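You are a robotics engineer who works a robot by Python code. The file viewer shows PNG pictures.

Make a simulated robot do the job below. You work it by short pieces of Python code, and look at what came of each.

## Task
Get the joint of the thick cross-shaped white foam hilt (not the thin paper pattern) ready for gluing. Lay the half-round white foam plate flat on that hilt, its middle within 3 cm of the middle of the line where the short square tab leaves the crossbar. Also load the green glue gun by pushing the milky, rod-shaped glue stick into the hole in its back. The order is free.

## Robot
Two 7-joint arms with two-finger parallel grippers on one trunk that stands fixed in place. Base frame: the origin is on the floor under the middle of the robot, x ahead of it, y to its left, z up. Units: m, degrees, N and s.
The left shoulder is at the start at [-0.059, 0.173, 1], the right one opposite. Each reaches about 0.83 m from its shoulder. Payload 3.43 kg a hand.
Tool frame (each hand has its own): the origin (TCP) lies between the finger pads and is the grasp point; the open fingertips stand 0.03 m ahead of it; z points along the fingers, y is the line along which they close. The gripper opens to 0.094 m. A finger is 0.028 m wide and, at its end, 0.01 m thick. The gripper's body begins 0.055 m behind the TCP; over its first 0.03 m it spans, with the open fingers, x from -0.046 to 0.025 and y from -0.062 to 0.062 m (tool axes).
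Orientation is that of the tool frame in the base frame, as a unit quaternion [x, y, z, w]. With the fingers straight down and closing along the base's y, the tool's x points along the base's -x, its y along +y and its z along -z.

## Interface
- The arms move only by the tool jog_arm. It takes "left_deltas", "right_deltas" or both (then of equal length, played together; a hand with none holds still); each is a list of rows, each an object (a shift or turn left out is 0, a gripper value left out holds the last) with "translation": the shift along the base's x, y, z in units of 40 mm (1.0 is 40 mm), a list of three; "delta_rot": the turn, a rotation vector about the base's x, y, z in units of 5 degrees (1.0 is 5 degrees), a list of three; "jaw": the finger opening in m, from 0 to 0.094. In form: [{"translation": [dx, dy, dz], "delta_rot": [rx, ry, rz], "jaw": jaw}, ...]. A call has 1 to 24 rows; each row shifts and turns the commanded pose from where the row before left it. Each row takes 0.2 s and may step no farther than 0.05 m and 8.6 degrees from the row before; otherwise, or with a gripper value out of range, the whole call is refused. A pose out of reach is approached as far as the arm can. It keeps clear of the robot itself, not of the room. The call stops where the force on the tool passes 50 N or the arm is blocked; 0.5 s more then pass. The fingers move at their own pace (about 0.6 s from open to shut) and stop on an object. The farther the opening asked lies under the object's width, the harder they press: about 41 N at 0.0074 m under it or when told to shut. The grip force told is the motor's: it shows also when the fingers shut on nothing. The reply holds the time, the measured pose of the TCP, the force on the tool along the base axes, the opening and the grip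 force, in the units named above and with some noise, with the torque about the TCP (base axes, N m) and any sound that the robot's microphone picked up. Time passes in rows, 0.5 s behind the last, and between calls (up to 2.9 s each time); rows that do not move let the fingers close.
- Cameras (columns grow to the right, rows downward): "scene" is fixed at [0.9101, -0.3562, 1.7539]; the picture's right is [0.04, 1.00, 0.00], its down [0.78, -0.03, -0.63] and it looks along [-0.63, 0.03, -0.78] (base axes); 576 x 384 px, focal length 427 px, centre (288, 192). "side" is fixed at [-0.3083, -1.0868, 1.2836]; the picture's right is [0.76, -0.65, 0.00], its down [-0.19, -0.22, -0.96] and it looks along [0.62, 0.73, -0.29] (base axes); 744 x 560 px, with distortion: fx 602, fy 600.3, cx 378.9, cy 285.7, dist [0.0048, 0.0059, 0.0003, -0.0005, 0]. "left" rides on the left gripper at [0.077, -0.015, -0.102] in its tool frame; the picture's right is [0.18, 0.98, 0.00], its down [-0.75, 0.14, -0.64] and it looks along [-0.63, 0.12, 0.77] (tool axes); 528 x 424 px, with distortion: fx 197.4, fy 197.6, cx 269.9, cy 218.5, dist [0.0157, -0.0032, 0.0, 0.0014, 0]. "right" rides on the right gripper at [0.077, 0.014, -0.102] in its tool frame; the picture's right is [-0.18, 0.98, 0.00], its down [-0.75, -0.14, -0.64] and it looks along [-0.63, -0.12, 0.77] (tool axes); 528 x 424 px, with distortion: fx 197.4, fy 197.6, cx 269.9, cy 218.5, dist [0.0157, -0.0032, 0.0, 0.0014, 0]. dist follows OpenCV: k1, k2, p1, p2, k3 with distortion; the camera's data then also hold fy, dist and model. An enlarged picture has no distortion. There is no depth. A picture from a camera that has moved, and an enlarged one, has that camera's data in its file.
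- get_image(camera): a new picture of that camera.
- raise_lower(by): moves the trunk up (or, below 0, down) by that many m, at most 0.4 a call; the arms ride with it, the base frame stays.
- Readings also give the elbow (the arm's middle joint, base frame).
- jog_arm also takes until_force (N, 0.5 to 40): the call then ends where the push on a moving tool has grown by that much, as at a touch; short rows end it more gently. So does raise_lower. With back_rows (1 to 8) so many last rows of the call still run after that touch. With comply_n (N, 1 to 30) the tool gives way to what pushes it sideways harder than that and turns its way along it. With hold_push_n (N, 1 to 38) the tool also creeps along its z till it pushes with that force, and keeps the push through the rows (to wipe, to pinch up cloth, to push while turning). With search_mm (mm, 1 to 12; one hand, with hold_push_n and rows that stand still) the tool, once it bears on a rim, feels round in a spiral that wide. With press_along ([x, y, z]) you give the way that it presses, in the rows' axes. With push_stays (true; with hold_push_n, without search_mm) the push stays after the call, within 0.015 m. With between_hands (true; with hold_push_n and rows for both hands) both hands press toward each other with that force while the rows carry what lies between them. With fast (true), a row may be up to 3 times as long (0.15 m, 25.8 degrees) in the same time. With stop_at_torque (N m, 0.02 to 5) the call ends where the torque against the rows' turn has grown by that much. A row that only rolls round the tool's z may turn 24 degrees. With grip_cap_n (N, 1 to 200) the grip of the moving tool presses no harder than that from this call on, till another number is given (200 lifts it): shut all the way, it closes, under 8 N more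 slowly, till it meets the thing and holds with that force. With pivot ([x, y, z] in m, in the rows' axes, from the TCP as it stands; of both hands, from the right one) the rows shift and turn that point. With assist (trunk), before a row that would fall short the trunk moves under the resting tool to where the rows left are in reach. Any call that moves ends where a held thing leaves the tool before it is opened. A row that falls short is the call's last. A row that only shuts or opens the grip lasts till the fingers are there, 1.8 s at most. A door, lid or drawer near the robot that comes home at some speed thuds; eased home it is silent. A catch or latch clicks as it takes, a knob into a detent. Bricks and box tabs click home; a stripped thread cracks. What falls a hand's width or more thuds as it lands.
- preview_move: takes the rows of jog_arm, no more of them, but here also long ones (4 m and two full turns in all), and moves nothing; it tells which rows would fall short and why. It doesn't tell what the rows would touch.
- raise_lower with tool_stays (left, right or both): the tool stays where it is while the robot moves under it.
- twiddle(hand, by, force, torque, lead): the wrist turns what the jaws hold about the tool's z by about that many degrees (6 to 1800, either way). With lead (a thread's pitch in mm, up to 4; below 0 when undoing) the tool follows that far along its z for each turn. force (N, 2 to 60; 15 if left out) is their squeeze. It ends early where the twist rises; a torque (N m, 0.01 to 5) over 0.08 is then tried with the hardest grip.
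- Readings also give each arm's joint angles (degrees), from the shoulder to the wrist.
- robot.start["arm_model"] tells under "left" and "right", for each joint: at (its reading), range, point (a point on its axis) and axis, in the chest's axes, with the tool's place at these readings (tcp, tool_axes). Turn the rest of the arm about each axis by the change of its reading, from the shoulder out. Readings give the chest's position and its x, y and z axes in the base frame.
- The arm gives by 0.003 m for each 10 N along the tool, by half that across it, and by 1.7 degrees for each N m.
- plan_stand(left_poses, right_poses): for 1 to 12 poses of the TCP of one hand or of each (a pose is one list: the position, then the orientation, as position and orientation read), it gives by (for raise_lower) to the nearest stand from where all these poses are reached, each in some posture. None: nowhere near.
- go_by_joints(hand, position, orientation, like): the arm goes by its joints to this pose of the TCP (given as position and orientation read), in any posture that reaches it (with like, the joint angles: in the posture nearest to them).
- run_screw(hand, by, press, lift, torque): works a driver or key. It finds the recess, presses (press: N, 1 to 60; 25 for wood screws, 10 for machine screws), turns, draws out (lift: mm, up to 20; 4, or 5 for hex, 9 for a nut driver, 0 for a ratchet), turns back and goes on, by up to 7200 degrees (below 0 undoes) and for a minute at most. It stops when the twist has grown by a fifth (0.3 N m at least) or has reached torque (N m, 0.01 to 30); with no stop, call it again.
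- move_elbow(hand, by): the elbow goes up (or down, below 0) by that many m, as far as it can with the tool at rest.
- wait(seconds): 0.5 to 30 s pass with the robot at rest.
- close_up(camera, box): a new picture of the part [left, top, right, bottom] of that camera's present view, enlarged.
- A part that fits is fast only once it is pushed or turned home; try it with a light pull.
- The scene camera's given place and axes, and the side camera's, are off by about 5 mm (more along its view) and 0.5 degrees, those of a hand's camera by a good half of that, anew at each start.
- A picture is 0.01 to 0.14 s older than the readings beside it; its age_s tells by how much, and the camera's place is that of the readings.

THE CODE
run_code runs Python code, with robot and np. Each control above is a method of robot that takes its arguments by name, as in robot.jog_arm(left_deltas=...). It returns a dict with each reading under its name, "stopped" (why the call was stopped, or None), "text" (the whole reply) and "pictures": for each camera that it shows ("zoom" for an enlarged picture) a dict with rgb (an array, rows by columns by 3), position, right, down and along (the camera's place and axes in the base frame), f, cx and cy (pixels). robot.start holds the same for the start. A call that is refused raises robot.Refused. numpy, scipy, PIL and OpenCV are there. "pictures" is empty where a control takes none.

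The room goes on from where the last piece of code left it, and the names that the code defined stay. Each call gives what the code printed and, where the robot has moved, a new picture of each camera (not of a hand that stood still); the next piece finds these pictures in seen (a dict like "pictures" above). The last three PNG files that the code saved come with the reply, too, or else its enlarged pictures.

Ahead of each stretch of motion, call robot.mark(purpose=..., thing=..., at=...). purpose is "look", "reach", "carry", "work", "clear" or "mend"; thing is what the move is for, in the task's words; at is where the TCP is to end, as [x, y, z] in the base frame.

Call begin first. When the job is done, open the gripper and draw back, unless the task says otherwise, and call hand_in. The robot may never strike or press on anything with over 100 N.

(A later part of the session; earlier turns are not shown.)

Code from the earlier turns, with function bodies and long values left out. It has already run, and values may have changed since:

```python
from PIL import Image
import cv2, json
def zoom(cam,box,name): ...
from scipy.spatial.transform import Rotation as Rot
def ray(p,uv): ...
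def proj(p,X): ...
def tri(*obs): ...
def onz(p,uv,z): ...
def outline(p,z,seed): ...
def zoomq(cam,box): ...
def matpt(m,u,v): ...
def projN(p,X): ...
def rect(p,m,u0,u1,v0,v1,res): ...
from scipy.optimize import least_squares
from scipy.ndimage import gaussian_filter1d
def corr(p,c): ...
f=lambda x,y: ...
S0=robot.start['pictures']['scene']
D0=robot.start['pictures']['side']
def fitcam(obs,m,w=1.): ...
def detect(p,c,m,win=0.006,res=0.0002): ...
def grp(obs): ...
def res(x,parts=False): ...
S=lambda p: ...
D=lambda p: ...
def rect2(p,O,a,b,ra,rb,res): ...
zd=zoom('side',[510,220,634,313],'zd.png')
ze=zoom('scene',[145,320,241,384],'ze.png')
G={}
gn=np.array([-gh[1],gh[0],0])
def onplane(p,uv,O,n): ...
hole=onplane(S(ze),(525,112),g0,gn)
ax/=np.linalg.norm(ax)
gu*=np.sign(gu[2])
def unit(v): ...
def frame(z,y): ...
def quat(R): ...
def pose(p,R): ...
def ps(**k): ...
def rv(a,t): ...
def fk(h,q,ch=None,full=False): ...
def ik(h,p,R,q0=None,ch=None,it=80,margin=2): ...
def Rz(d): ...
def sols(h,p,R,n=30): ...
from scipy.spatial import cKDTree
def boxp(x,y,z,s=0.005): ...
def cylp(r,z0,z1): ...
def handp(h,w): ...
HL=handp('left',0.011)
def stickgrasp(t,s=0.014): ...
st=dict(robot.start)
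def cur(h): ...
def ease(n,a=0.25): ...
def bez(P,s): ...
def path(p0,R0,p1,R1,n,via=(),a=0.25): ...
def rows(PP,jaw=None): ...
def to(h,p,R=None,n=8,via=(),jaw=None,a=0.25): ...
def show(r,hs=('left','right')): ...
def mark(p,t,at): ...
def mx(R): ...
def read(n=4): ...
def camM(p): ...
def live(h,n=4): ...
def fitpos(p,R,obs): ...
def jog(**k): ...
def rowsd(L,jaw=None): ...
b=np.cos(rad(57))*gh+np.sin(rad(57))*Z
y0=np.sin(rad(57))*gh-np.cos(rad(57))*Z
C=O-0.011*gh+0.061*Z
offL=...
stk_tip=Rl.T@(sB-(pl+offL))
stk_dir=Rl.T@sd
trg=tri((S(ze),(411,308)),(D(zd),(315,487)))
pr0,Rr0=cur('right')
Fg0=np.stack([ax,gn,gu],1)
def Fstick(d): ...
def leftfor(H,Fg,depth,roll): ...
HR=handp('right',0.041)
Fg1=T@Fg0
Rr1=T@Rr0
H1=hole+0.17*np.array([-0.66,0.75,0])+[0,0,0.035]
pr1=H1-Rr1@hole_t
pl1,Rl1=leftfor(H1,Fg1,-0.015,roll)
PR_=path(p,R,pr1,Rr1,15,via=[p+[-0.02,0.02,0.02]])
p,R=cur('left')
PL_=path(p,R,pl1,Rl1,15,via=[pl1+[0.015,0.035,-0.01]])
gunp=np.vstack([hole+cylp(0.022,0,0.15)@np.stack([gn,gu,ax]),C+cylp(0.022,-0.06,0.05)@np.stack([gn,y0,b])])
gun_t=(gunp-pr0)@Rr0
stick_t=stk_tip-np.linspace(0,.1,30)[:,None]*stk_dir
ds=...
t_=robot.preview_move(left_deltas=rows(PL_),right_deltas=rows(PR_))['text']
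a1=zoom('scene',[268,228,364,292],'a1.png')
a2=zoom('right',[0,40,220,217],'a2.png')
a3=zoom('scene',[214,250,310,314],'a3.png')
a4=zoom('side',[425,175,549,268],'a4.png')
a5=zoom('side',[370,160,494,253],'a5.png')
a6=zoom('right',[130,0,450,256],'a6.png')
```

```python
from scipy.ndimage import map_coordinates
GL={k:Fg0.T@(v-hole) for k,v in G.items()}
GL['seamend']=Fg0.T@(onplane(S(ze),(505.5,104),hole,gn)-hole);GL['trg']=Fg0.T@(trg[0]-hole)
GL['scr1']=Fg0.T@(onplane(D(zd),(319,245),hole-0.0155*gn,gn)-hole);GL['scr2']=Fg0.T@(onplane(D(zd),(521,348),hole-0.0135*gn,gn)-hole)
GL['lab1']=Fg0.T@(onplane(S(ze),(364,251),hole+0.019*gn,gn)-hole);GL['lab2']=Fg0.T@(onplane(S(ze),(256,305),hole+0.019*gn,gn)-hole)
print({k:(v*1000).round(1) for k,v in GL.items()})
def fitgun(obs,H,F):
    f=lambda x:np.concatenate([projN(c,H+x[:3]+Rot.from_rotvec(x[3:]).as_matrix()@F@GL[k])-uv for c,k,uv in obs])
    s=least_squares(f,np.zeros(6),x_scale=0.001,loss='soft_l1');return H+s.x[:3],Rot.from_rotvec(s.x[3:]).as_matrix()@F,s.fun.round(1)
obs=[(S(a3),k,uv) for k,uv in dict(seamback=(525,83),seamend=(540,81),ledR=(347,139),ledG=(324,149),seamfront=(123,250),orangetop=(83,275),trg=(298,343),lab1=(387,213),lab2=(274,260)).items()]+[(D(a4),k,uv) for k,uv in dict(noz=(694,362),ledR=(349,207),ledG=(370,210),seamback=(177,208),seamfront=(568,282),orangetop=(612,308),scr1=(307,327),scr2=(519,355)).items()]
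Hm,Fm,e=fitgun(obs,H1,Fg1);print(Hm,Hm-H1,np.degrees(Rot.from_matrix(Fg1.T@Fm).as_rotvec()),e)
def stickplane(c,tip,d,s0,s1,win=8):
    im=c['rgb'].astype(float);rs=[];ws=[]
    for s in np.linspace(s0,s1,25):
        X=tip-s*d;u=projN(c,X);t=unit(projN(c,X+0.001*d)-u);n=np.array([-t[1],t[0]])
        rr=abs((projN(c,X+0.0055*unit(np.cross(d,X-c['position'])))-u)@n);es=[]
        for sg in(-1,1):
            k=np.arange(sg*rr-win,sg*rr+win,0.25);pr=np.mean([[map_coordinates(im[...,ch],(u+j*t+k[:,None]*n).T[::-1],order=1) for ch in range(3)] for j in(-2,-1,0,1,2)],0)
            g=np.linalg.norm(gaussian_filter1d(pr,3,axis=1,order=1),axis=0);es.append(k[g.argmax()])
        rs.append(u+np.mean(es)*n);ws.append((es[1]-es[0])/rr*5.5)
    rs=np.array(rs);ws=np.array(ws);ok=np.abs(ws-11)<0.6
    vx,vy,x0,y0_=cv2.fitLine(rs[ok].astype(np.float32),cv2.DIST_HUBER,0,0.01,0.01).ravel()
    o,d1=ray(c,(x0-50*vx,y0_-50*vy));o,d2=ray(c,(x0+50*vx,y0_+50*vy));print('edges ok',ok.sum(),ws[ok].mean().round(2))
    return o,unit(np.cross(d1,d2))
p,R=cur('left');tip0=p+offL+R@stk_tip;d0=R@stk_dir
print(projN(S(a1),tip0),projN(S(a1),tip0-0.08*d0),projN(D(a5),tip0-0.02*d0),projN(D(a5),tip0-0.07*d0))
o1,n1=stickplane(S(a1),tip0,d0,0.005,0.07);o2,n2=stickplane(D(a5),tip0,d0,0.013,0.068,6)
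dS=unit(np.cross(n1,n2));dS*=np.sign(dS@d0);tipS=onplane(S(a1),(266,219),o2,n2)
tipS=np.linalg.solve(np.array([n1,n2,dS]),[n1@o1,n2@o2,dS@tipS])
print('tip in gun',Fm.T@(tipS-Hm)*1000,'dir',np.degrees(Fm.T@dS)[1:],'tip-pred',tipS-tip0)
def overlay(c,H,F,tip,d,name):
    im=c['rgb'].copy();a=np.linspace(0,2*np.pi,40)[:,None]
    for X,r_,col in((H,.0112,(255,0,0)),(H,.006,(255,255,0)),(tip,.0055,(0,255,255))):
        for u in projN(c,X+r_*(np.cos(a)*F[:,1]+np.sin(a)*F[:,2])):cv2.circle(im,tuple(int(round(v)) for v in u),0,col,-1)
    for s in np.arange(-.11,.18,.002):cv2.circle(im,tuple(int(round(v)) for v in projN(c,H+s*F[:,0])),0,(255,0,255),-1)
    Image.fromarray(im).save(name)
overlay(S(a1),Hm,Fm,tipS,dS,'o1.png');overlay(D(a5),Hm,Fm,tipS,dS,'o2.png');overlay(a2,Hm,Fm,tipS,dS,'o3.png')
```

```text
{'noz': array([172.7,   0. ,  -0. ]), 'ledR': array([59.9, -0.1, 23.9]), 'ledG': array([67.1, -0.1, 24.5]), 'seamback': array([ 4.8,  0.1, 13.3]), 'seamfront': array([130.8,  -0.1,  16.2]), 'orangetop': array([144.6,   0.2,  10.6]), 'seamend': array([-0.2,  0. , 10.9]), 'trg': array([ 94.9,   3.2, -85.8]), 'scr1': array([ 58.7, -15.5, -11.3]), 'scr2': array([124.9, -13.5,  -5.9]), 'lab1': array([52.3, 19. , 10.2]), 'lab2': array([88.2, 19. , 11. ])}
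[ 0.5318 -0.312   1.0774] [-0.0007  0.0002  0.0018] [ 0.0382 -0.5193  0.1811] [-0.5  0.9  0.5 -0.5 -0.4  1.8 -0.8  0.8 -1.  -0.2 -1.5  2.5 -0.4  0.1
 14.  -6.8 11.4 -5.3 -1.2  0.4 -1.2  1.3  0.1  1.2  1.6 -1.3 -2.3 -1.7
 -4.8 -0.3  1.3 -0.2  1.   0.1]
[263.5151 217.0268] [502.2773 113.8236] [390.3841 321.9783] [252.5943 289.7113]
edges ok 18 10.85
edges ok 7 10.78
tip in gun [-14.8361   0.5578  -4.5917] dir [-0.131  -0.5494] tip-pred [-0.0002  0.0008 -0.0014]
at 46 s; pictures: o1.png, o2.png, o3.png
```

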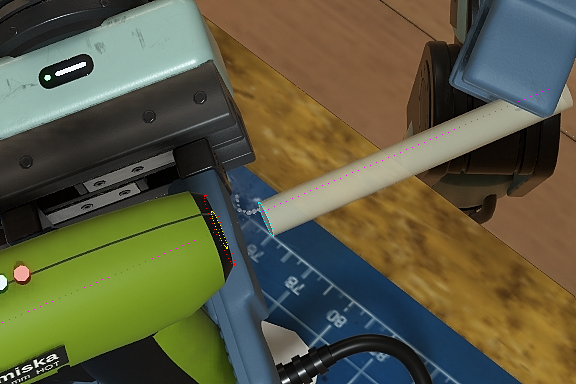

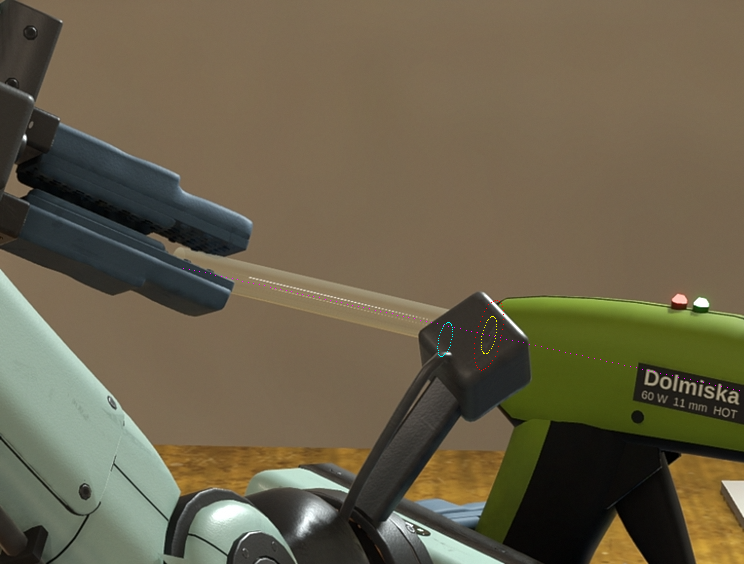

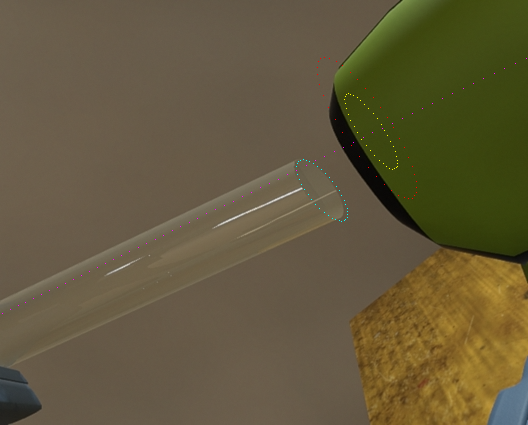

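```python
obs2=[o for o in obs if not o[1].startswith('lab')]
Hm,Fm,e=fitgun(obs2,H1,Fg1);print(Hm,np.degrees(Rot.from_matrix(Fg1.T@Fm).as_rotvec()),e)
def fitstick(cs,cd,tip,d,tipuv,r1=(0.005,0.07),r2=(0.013,0.068)):
    o1,n1=stickplane(cs,tip,d,*r1);o2,n2=stickplane(cd,tip,d,*r2,6)
    dS=unit(np.cross(n1,n2));dS*=np.sign(dS@d);t=onplane(cs,tipuv,o2,n2) if tipuv else tip
    return np.linalg.solve(np.array([n1,n2,dS]),[n1@o1,n2@o2,dS@t]),dS
tipS,dS=fitstick(S(a1),D(a5),tipS+0.0037*unit(S(a1)['position']-tipS),d0,(266,219))
print('tip in gun',Fm.T@(tipS-Hm)*1000,'dir',np.degrees(Fm.T@dS)[1:],'tip-pred',tipS-tip0,'dir pred',np.degrees(Fm.T@d0)[1:])
print('right cam: screw',projN(a6,Hm+Fm@GL['scr1']),'(278,140) trg',projN(a6,Hm+Fm@GL['trg']),'(397,293) tip',projN(a2,tipS),'(319,189)')
def overlay(c,H,F,tip,d,name,box,k=3):
    x0,y0_,x1,y1_=box;im=cv2.resize((255*(c['rgb'][y0_:y1_,x0:x1]/255.)**0.7).astype(np.uint8),None,fx=k,fy=k,interpolation=cv2.INTER_CUBIC);a=np.linspace(0,2*np.pi,40)[:,None]
    px=lambda u:(int(round((u[0]-x0+.5)*k-.5)),int(round((u[1]-y0_+.5)*k-.5)))
    for X,r_,col in((H,.0112,(255,0,0)),(H,.006,(255,255,0)),(tip,.0055,(0,255,255)),(tip-0.03*d,.0055,(0,255,255))):
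        for u in projN(c,X+r_*(np.cos(a)*F[:,1]+np.sin(a)*F[:,2])):cv2.circle(im,px(u),1,col,-1)
    for s in np.arange(-.11,.18,.002):cv2.circle(im,px(projN(c,H+s*F[:,0])),1,(255,0,255),-1)
    Image.fromarray(im).save(name)
f=lambda x:np.r_[projN(corr(a6,x),Hm+Fm@GL['scr1'])-(278,140),projN(corr(a6,x),Hm+Fm@GL['trg'])-(397,293),projN(corr(a2,x),tipS)-(319,189),x[:3]/0.002,x[3:]/0.003]
s=least_squares(f,np.zeros(6),x_scale=0.001);print(s.x,s.fun);cR=s.x
overlay(S(a1),Hm,Fm,tipS,dS,'o1.png',(150,140,400,320));overlay(D(a5),Hm,Fm,tipS,dS,'o2.png',(300,240,560,400));overlay(corr(a2,cR),Hm,Fm,tipS,dS,'o3.png',(200,40,470,270))
```

```text
[ 0.5315 -0.312   1.0774] [ 0.0739 -0.5413  0.2937] [-0.4  0.2  0.6 -1.2 -0.1  1.3 -0.5  0.3 -0.5 -0.3 -1.1  2.5 -0.1  0.
 -1.5  0.1 -1.8  1.3 -0.4  1.2  0.9 -1.2 -2.6 -1.8 -5.1 -0.5  0.9 -0.2
  0.7  0. ]
edges ok 18 10.86
edges ok 25 11.08
tip in gun [-14.1558   2.605   -0.8123] dir [-0.3331 -0.7202] tip-pred [0.0018 0.0005 0.0023] dir pred [-0.2038 -0.6463]
right cam: screw [286.9722 117.6096] (278,140) trg [397.6378 280.3491] (397,293) tip [312.6238 166.3896] (319,189)
[ 0.0014 -0.0029  0.0026  0.0024 -0.0062  0.0058] [ 3.1203 -0.4675 -3.3712 -2.2496 -0.9412  1.2749  0.6978 -1.4598  1.2883
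  0.8133 -2.0598  1.918 ]
at 46 s; pictures: o1.png, o2.png, o3.png
```

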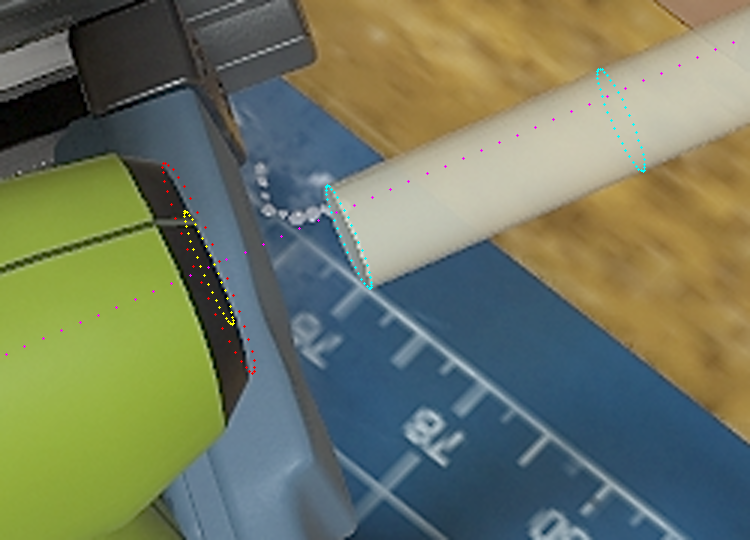

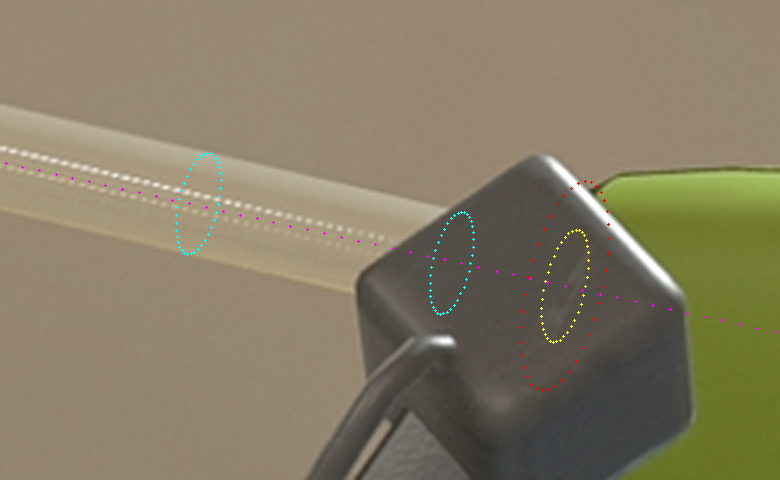

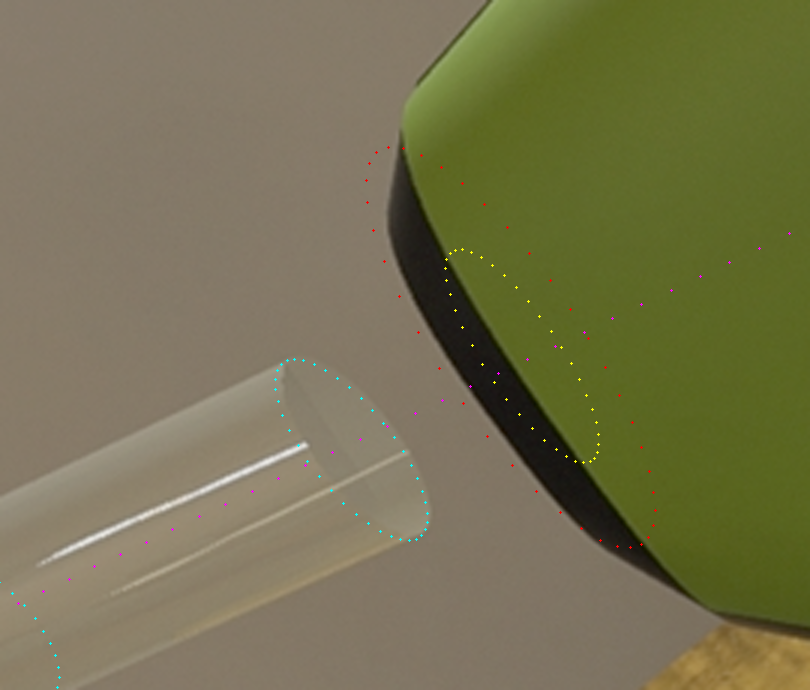

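```python
face=np.array([(350,114),(322,135),(313,180),(318,240),(335,295),(357,370),(388,455),(430,520),(480,558),(535,576),(572,565),(587,520),(585,450),(560,350),(520,255),(465,175),(405,127)])/6-0.42+[450,55]
o_,dr=ray(S(ze),(524.9,111.8))
def crop(c,box,k,P):
    x0,y0_,x1,y1_=box;im=cv2.resize((255*(c['rgb'][y0_:y1_,x0:x1]/255.)**0.6).astype(np.uint8),None,fx=k,fy=k,interpolation=cv2.INTER_CUBIC)
    for u in projN(c,P):cv2.circle(im,(int(round((u[0]-x0+.5)*k-.5)),int(round((u[1]-y0_+.5)*k-.5))),2,(255,0,0),-1)
    return im
row1=[];row2=[];row3=[]
for lam in(0,0.001,0.002):
    h_=hole+lam*dr;P=np.array([onplane(S(ze),f_,h_,ax) for f_ in face]);Pl=(P-hole)@Fg0
    if lam==0:print((Pl[:,1:]*1000).round(1).tolist(),Fg0.T@dr)
    row1.append(crop(D(zd),(155,65,240,175),5,P));row2.append(crop(corr(a2,cR),(280,50,492,270),2,Hm+Pl@Fm.T));row3.append(crop(S(a1),(170,180,255,290),5,Hm+Pl@Fm.T))
Image.fromarray(np.hstack(row1)).save('o1.png');Image.fromarray(np.hstack(row2)).save('o2.png');Image.fromarray(np.hstack(row3)).save('o3.png')
```

```text
[[-10.5, 4.7], [-8.7, 8.1], [-6.0, 10.1], [-2.9, 11.0], [-0.2, 10.6], [3.4, 10.2], [7.3, 9.2], [10.0, 6.6], [11.0, 2.5], [10.9, -2.6], [9.6, -6.7], [6.8, -9.4], [3.0, -11.0], [-2.0, -11.0], [-6.5, -9.3], [-9.7, -5.6], [-11.1, -0.6]] [ 0.4084 -0.3626 -0.8377]
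at 46 s; pictures: o1.png, o2.png, o3.png
```

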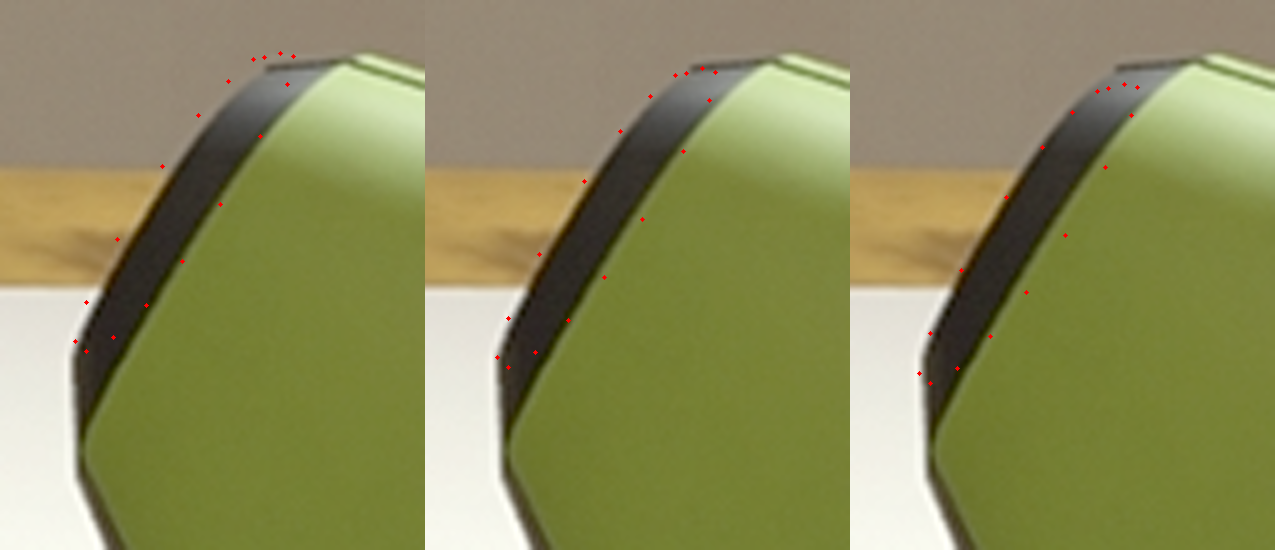

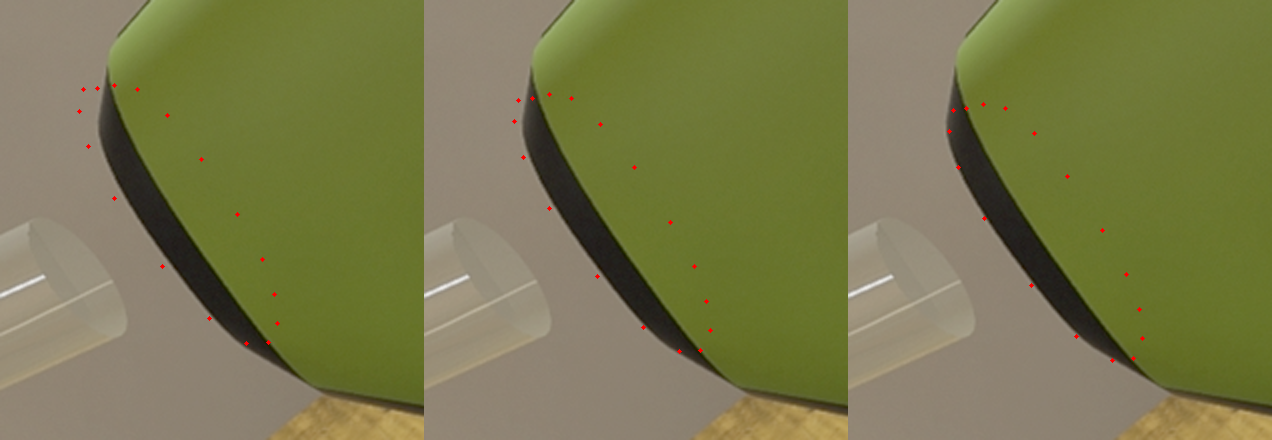

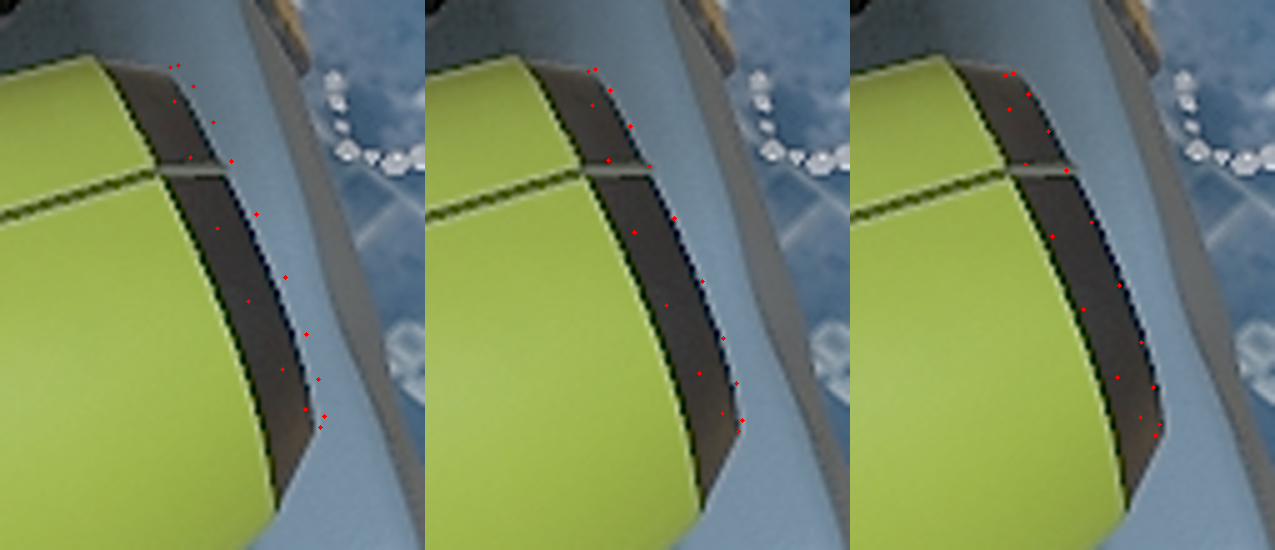

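```python
dh=0.0015*(Fg0.T@dr)
def bore(H,F):
    Hh=H+F@dh;a=unit(H+F@(GL['noz']+[0,-0.0003,0])-Hh);n=unit(F[:,1]-a*(a@F[:,1]));return Hh,np.stack([a,n,np.cross(a,n)],1)
Hh,Fh=bore(Hm,Fm)
p,R=cur('left')
dR=Rot.from_rotvec(np.cross(dS,Fh[:,0])).as_matrix();dt=Hh-0.003*Fh[:,0]-tipS
pn_=p+dt+R@stk_tip-dR@R@stk_tip
print(Fh.T@(tipS-Hh)*1000,pn_-p)
mark('work','glue stick into the green glue gun',pn_+0.07*Fh[:,0])
r=jog(left_deltas=to('left',pn_,dR@R,5))
a1=zoom('scene',[268,228,364,292],'a1.png');a2=zoom('right',[0,40,220,217],'a2.png');a5=zoom('side',[370,160,494,253],'a5.png')
tipS,dS=fitstick(S(a1),D(a5),Hh-0.003*Fh[:,0],Fh[:,0],None,r2=(0.025,0.068))
print('tip in gun',Fh.T@(tipS-Hh)*1000,'dir',np.degrees(Fh.T@dS)[1:])
```

```text
[-14.7594   3.1764   0.552 ] [ 0.0002 -0.012  -0.0038]
time: 47.2
left_position: [0.4736, -0.2233, 1.0989]
left_orientation: [0.646, 0.53, 0.209, 0.508]
left_force: [-0.1, 0.4, -0.1]
left_wrist_torque: [-0.01, 0.0, 0.0]
left_opening: 0.0095
left_finger_force: 24.4
left_joint angles: [-74.9, 45.1, -44.4, 83.0, -63.6, 4.5, 1.9]
left_elbow: [0.0686, 0.0294, 1.2602]
right_position: [0.5269, -0.3281, 0.9998]
right_orientation: [0.755, -0.007, 0.634, -0.169]
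right_force: [0.6, -1.0, -2.5]
right_wrist_torque: [0.06, 0.0, -0.06]
right_opening: 0.0413
right_finger_force: 39.9
right_joint angles: [27.7, 21.1, 5.5, 103.1, 122.3, 43.6, 36.9]
right_elbow: [0.1088, -0.3337, 1.2235]
left joints allow a turn about the tool's z of: [190.0, -300.0]
chest position: [-0.0887, -0.0002, 1.0038]
edges ok 15 10.8
edges ok 25 11.08
tip in gun [-2.9999  0.2077  0.1683] dir [ 0.0952 -0.168 ]
at 47 s; pictures: scene, left, side, a1.png, a2.png, a5.png
```

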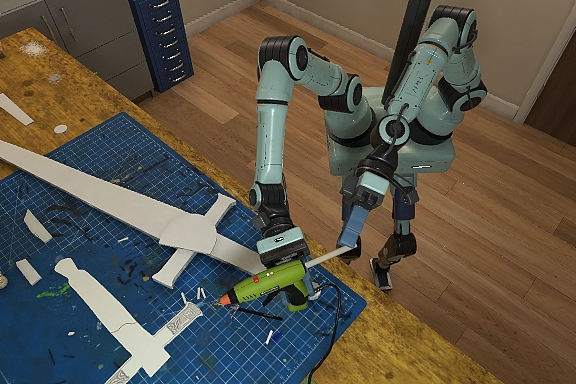

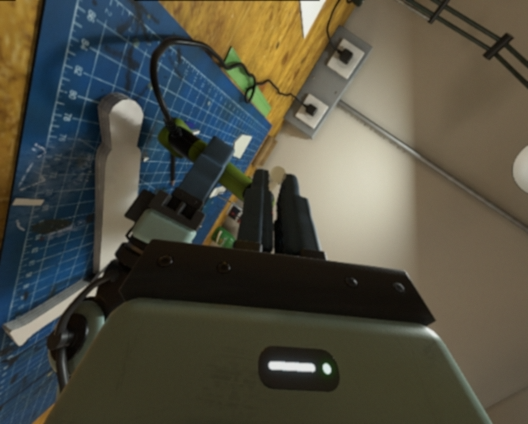

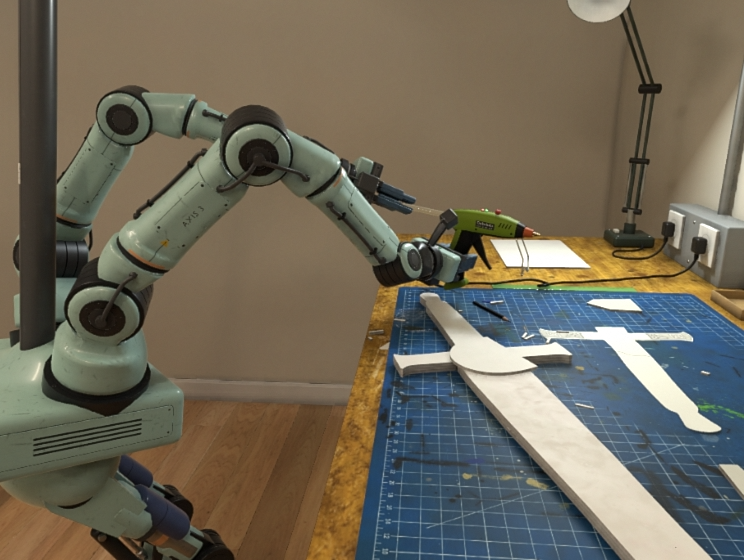

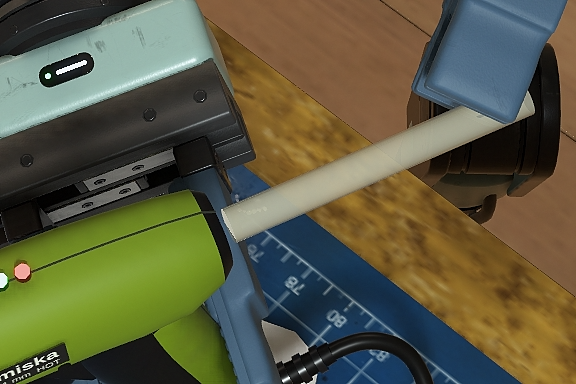

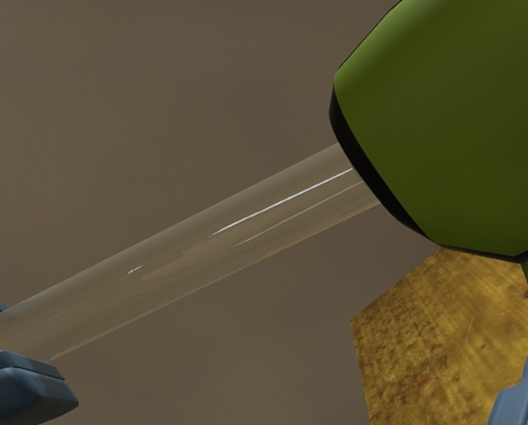

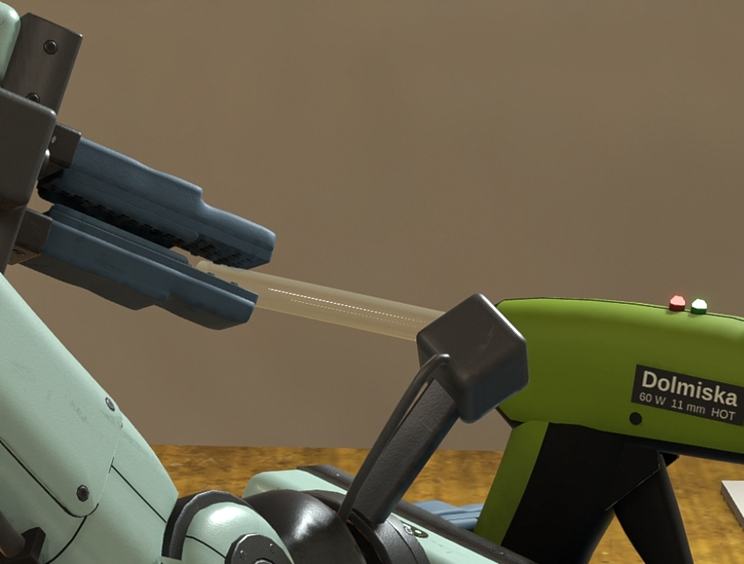

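```python
def shift(A,B,box,m=14):
    x0,y0_,x1,y1_=box;T=A[y0_:y1_,x0:x1];I=B[y0_-m:y1_+m,x0-m:x1+m]
    c=cv2.matchTemplate(cv2.GaussianBlur(I,(0,0),1),cv2.GaussianBlur(T,(0,0),1),cv2.TM_CCOEFF_NORMED);j,i=np.unravel_index(c[1:-1,1:-1].argmax(),(2*m-1,2*m-1));i+=1;j+=1
    q=lambda a,b_,c_:0.5*(a-c_)/(a-2*b_+c_)
    return np.array([i-m+q(*c[j,i-1:i+2]),j-m+q(*c[j-1:j+2,i])])
def trackgun():
    b3=zoomq('scene',[214,250,310,314]);b4=zoomq('side',[425,175,549,268]);ob=[]
    for c0,c1_,F_,ks in((a3,b3,S,('seamback','ledR','seamfront','trg')),(a4,b4,D,('ledR','scr1','scr2','orangetop'))):
        for k in ks:
            u=projN(F_(c0),Hm+Fm@GL[k]);x,y=u.round().astype(int);ob.append((F_(c0),k,u+shift(c0['rgb'],c1_['rgb'],(x-18,y-18,x+18,y+18))))
    H,F,e=fitgun(ob,Hm,Fm);print('gun moved',Fm.T@(H-Hm)*1000,np.degrees(Rot.from_matrix(Fm.T@F).as_rotvec()),np.abs(e).max());return bore(H,F)
Hh,Fh=trackgun()
tipS,dS=fitstick(S(zoomq('scene',[268,228,364,292])),D(zoomq('side',[370,160,494,253])),Hh-0.003*Fh[:,0],Fh[:,0],(229,224),r2=(0.025,0.068))
print('tip in gun',Fh.T@(tipS-Hh)*1000,'dir',np.degrees(Fh.T@dS)[1:])
Hb,Fb=bore(Hm,Fm);overlay(corr(a2,cR),Hb,Fb,Hb-0.006*Fb[:,0],Fb[:,0],'o3.png',(150,60,470,300))
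```

```text
gun moved [-0.3456 -0.7664 -0.4791] [ 0.193  -0.0319  0.0486] 0.4
edges ok 16 10.79
edges ok 25 11.09
tip in gun [-3.7449  1.0103  0.6144] dir [ 0.0706 -0.2436]
at 47 s; pictures: o3.png
```

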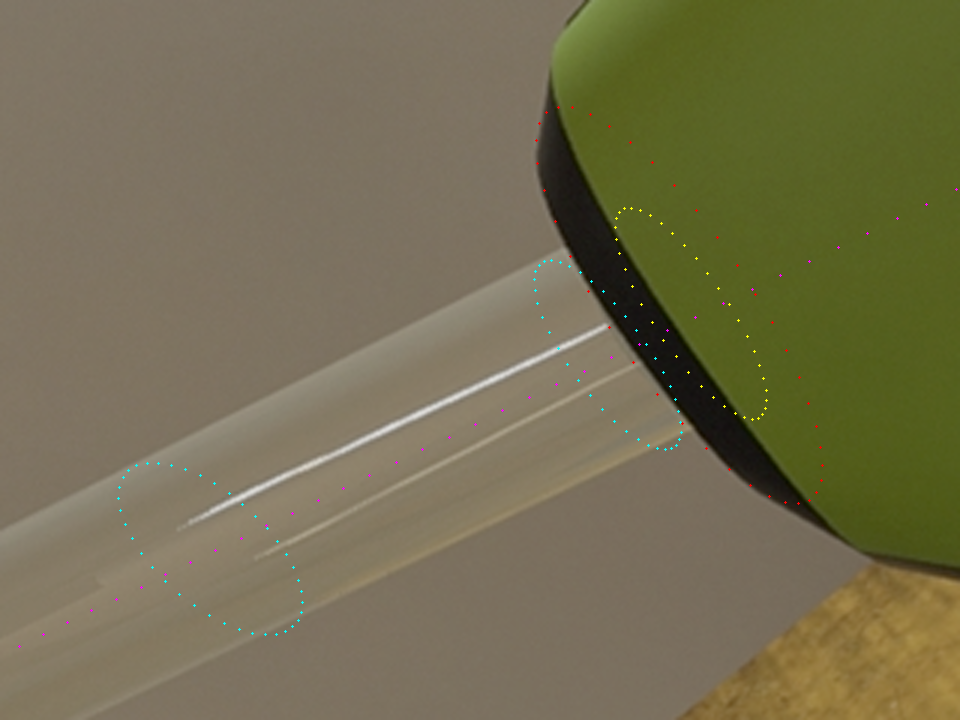

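```python
L=[(0.6,-0.6,-0.35),(0.8,-0.4,-0.2),(1.2,0,0),(1.2,0,0),(1.2,0,0),(1.5,0,0),(2,0,0),(2.5,0,0),(3,0,0),(3,0,0),(3,0,0)]
r=jog(left_deltas=rowsd([Fh@np.array(l)/1000 for l in L]),until_force=3)
a1=zoom('scene',[268,228,364,292],'a1.png');a2=zoom('right',[0,40,220,217],'a2.png')
print('force in gun frame',Fh.T@st['left_force']);_=trackgun()
```

```text
time: 49.9
left_position: [0.4797, -0.2426, 1.0962]
left_orientation: [0.646, 0.53, 0.209, 0.508]
left_force: [-0.2, 0.2, -0.1]
left_wrist_torque: [-0.01, 0.04, 0.07]
left_opening: 0.0095
left_finger_force: 24.9
left_joint angles: [-70.9, 46.7, -38.3, 77.9, -62.4, 8.3, -0.9]
left_elbow: [0.0848, 0.0264, 1.2494]
right_position: [0.5269, -0.3281, 0.9998]
right_orientation: [0.755, -0.007, 0.634, -0.169]
right_force: [0.4, -0.6, -3.0]
right_wrist_torque: [0.02, -0.02, -0.1]
right_opening: 0.0413
right_finger_force: 38.8
right_joint angles: [27.7, 21.1, 5.5, 103.1, 122.3, 43.6, 36.9]
right_elbow: [0.1088, -0.3337, 1.2235]
left joints allow a turn about the tool's z of: [180.0, -290.0]
chest position: [-0.0887, -0.0002, 1.0038]
force in gun frame [-0.245  -0.1184 -0.1262]
gun moved [-0.4544 -0.757  -0.4806] [ 0.1888 -0.0724  0.0608] 0.6
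at 50 s; pictures: scene, left, side, a1.png, a2.png
```

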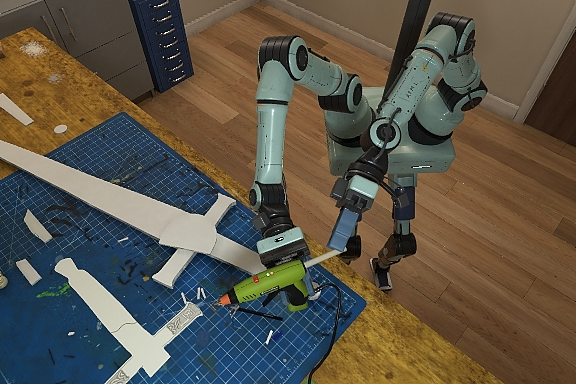

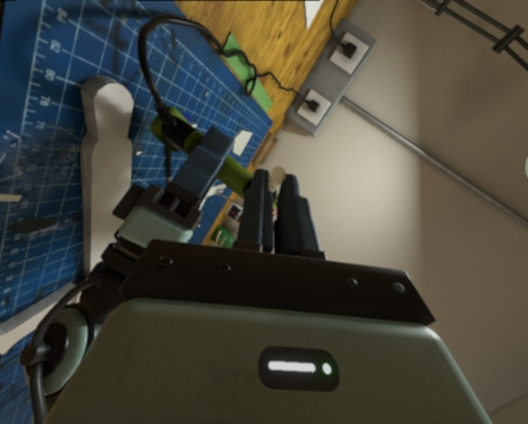

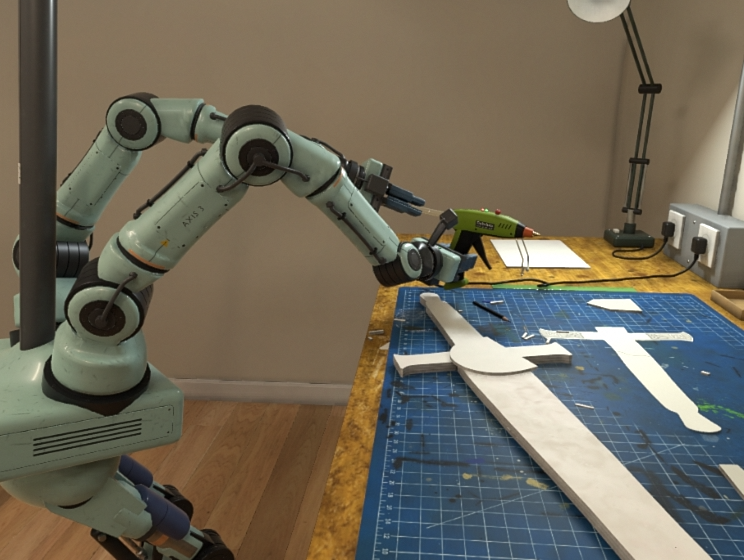

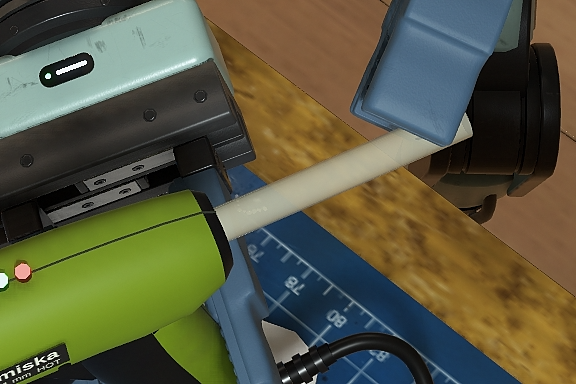

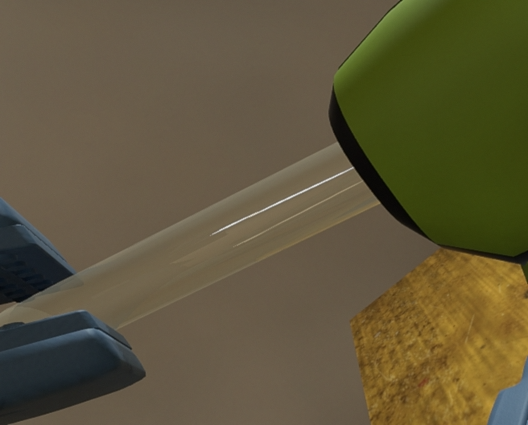

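```python
p16=cur('left')[0]
rr=rowsd([Fh[:,0]*0.003]*17);print(robot.preview_move(left_deltas=rr)['text'])
r=jog(left_deltas=rr,until_force=4)
a1=zoom('scene',[268,228,364,292],'a1.png');a2=zoom('right',[0,40,220,217],'a2.png');y4=zoom('left',[190,130,350,258],'y4.png')
print('travel',Fh.T@(cur('left')[0]-p16)*1000,'force in gun frame',Fh.T@st['left_force'],Fh.T@(np.array(st['right_force'])-[.6,-.7,-2.8]));_=trackgun()
```

```text
every row is in reach
time: 52.9
left_position: [0.4907, -0.2705, 1.0928]
left_orientation: [0.646, 0.53, 0.21, 0.509]
left_force: [0.8, -0.1, 0.9]
left_wrist_torque: [0.0, -0.02, 0.03]
left_opening: 0.0095
left_finger_force: 24.8
left_joint angles: [-65.7, 50.4, -30.4, 69.3, -59.7, 13.3, -6.1]
left_elbow: [0.1039, 0.0159, 1.2298]
right_position: [0.529, -0.3297, 1.0001]
right_orientation: [0.755, -0.012, 0.633, -0.169]
right_force: [-0.4, -1.8, -4.2]
right_wrist_torque: [0.04, -0.04, -0.09]
right_opening: 0.0413
right_finger_force: 39.0
right_joint angles: [27.7, 21.2, 5.5, 102.9, 122.6, 43.3, 37.2]
right_elbow: [0.1097, -0.3362, 1.2227]
left joints allow a turn about the tool's z of: [170.0, -280.0]
chest position: [-0.0886, -0.0002, 1.0038]
stopped in row 12 (left hand): the force on the tool changed by as much as was asked; the commanded pose now lies on the row's line, as far along as the tool got
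travel [30.1762  0.579  -0.1839] force in gun frame [0.2745 0.7201 0.9306] [ 0.8277 -1.3281 -1.3118]
gun moved [ 1.6991 -0.027  -0.1739] [ 0.1781  0.4017 -0.4158] 0.4
at 53 s; pictures: scene, left, side, a1.png, a2.png, y4.png
```

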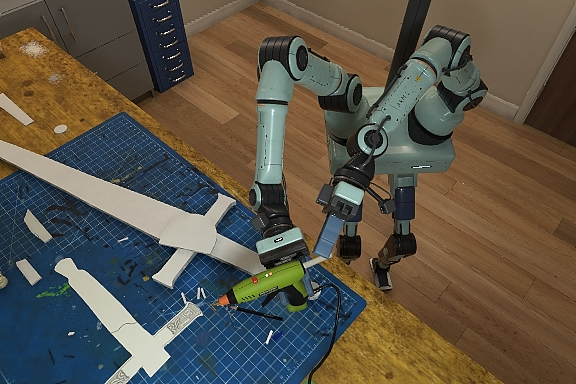

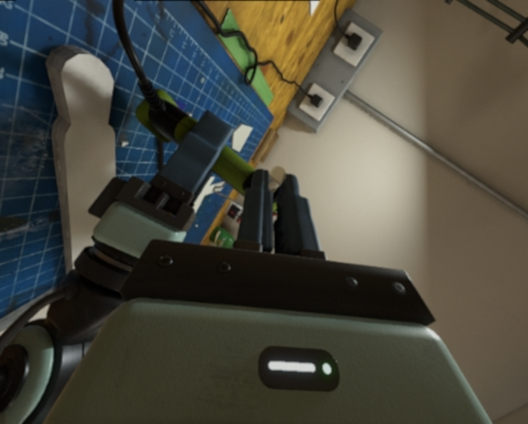

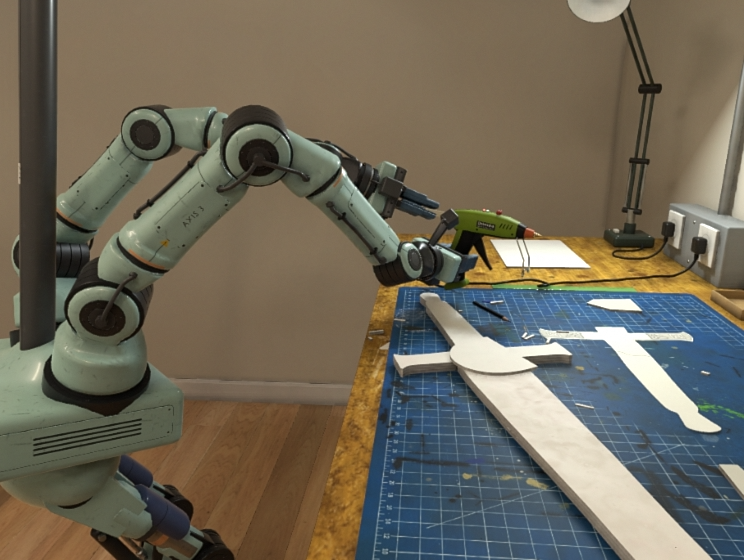

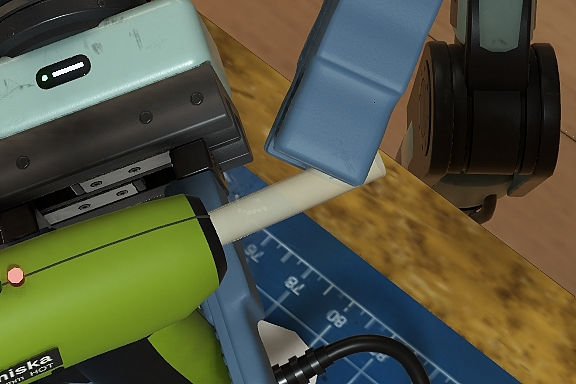

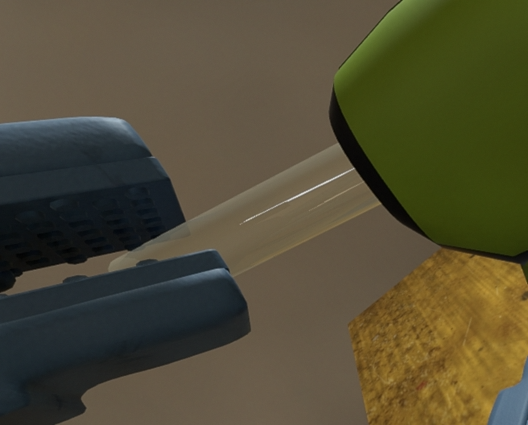

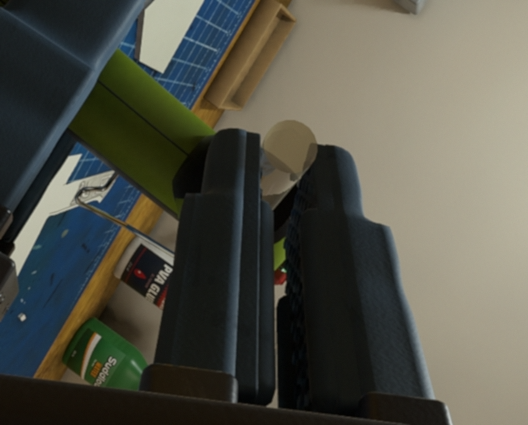

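```python
a2_44=a2;p44=cur('left')[0]
r=jog(left_deltas=rowsd([Fh[:,0]*0.0013]*16),until_force=10)
a1=zoom('scene',[268,228,364,292],'a1.png');a2=zoom('right',[0,40,220,217],'a2.png');y4=zoom('left',[190,130,350,258],'y4.png')
print('travel',Fh.T@(cur('left')[0]-p44)*1000,'force in gun frame',Fh.T@st['left_force'],Fh.T@(np.array(st['right_force'])-[.6,-.7,-2.8]));_=trackgun()
```

```text
time: 55.5
left_position: [0.4929, -0.2746, 1.0933]
left_orientation: [0.649, 0.53, 0.21, 0.504]
left_force: [0.9, 1.7, 0.3]
left_wrist_torque: [0.0, -0.07, 0.06]
left_opening: 0.0095
left_finger_force: 25.0
left_joint angles: [-63.7, 51.1, -27.1, 66.7, -58.5, 15.5, -9.1]
left_elbow: [0.112, 0.0139, 1.2234]
right_position: [0.5298, -0.3343, 0.9986]
right_orientation: [0.757, -0.02, 0.629, -0.176]
right_force: [-0.6, -1.1, -3.2]
right_wrist_torque: [0.06, -0.09, -0.07]
right_opening: 0.041
right_finger_force: 39.5
right_joint angles: [28.1, 21.5, 5.5, 102.2, 121.5, 43.0, 39.5]
right_elbow: [0.1071, -0.3369, 1.2252]
left joints allow a turn about the tool's z of: [170.0, -280.0]
chest position: [-0.0887, -0.0002, 1.0038]
stopped in row 10 (left hand): the force on the tool changed by as much as was asked; the commanded pose now lies on the row's line, as far along as the tool got
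travel [4.5301 0.6376 0.9856] force in gun frame [-1.3041  1.4372  0.1537] [-0.0006 -1.2664 -0.3953]
gun moved [-0.8744 -5.2005 -8.6844] [-2.892  -4.8243  3.8215] 23.4
at 55 s; pictures: scene, right, left, side, a1.png, a2.png, y4.png
```

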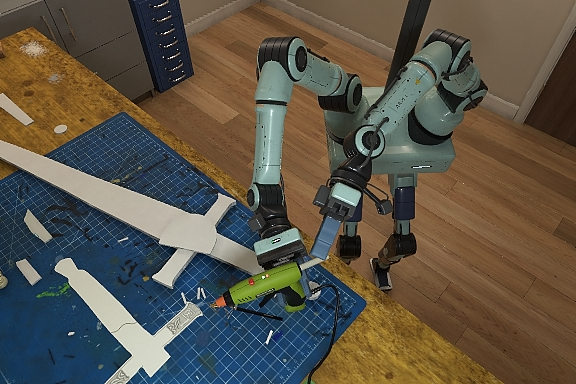

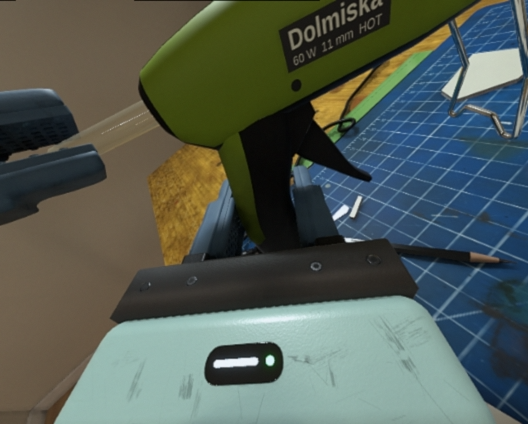

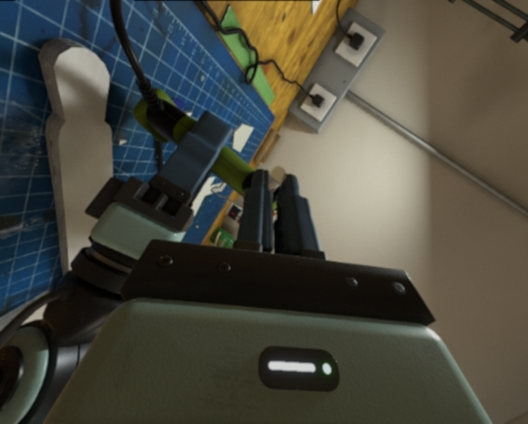

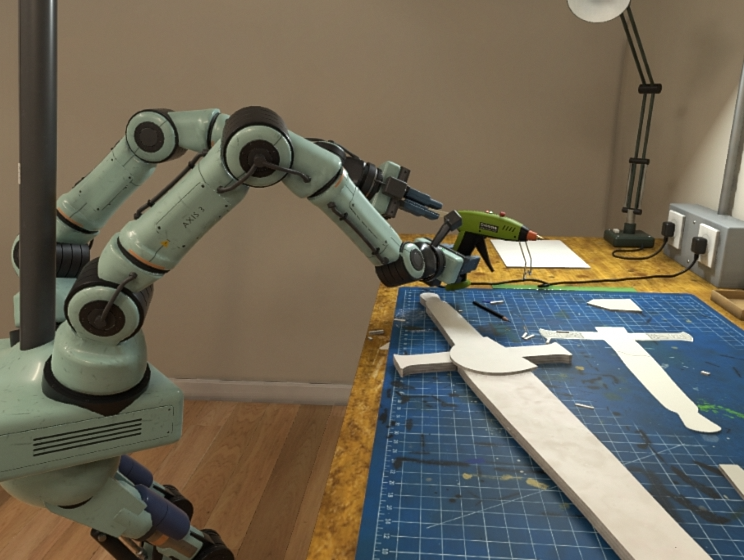

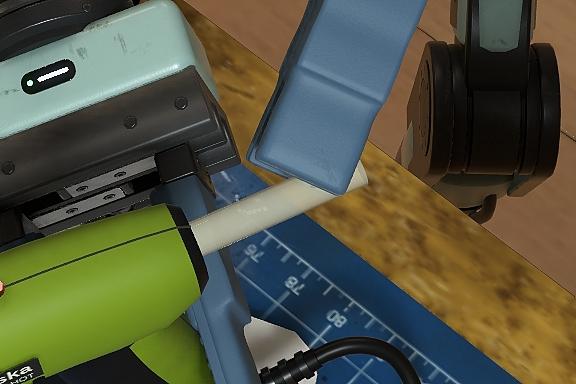

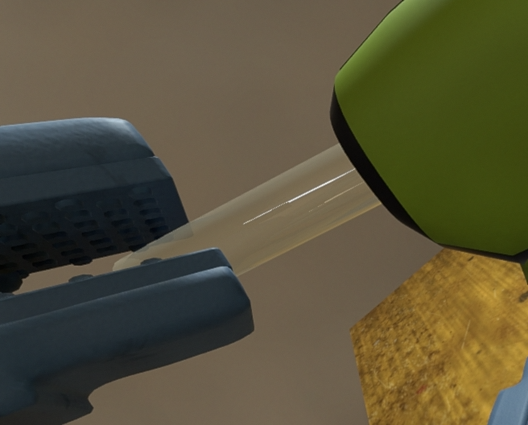

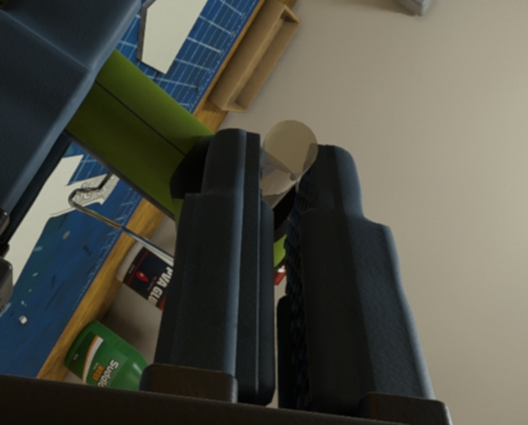

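```python
a2_45=a2;p45=cur('left')[0];pr45=cur('right')[0]
r=jog(left_deltas=rowsd([-Fh[:,0]*0.001]*5)+[{},{},{}],until_force=4)
a1=zoom('scene',[268,228,364,292],'a1.png');a2=zoom('right',[0,40,220,217],'a2.png')
print('travel',Fh.T@(cur('left')[0]-p45)*1000,Fh.T@(cur('right')[0]-pr45)*1000,'force in gun frame',Fh.T@st['left_force'],Fh.T@(np.array(st['right_force'])-[.6,-.7,-2.8]))
```

```text
time: 57.3
left_position: [0.4895, -0.2727, 1.094]
left_orientation: [0.65, 0.528, 0.205, 0.507]
left_force: [1.2, 0.3, -0.5]
left_mean force: [1.35, -3.38, -1.26]
left_wrist_torque: [0.04, 0.01, -0.02]
left_opening: 0.0095
left_finger_force: 24.2
left_joint angles: [-64.1, 50.3, -27.7, 68.2, -58.8, 14.3, -8.6]
left_elbow: [0.1078, 0.0165, 1.2276]
right_position: [0.5291, -0.3335, 0.9994]
right_orientation: [0.757, -0.016, 0.631, -0.171]
right_force: [0.0, 0.7, -3.2]
right_mean force: [-0.98, 3.77, -2.35]
right_wrist_torque: [-0.02, -0.03, -0.12]
right_opening: 0.0406
right_finger_force: 37.4
right_joint angles: [27.9, 21.5, 5.5, 102.2, 121.8, 42.9, 38.7]
right_elbow: [0.1105, -0.336, 1.2242]
left joints allow a turn about the tool's z of: [170.0, -280.0]
chest position: [-0.0887, -0.0002, 1.0038]
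stopped in row 7 (left hand): the force on the tool changed by as much as was asked; the commanded pose now lies on the row's line, as far along as the tool got
travel [-3.0242 -2.5218  0.3935] [-1.0736 -0.3732  0.6915] force in gun frame [ 0.1899  1.2266 -0.4893] [-1.47   -0.0772 -0.5597]
at 57 s; pictures: scene, side, a1.png, a2.png
```

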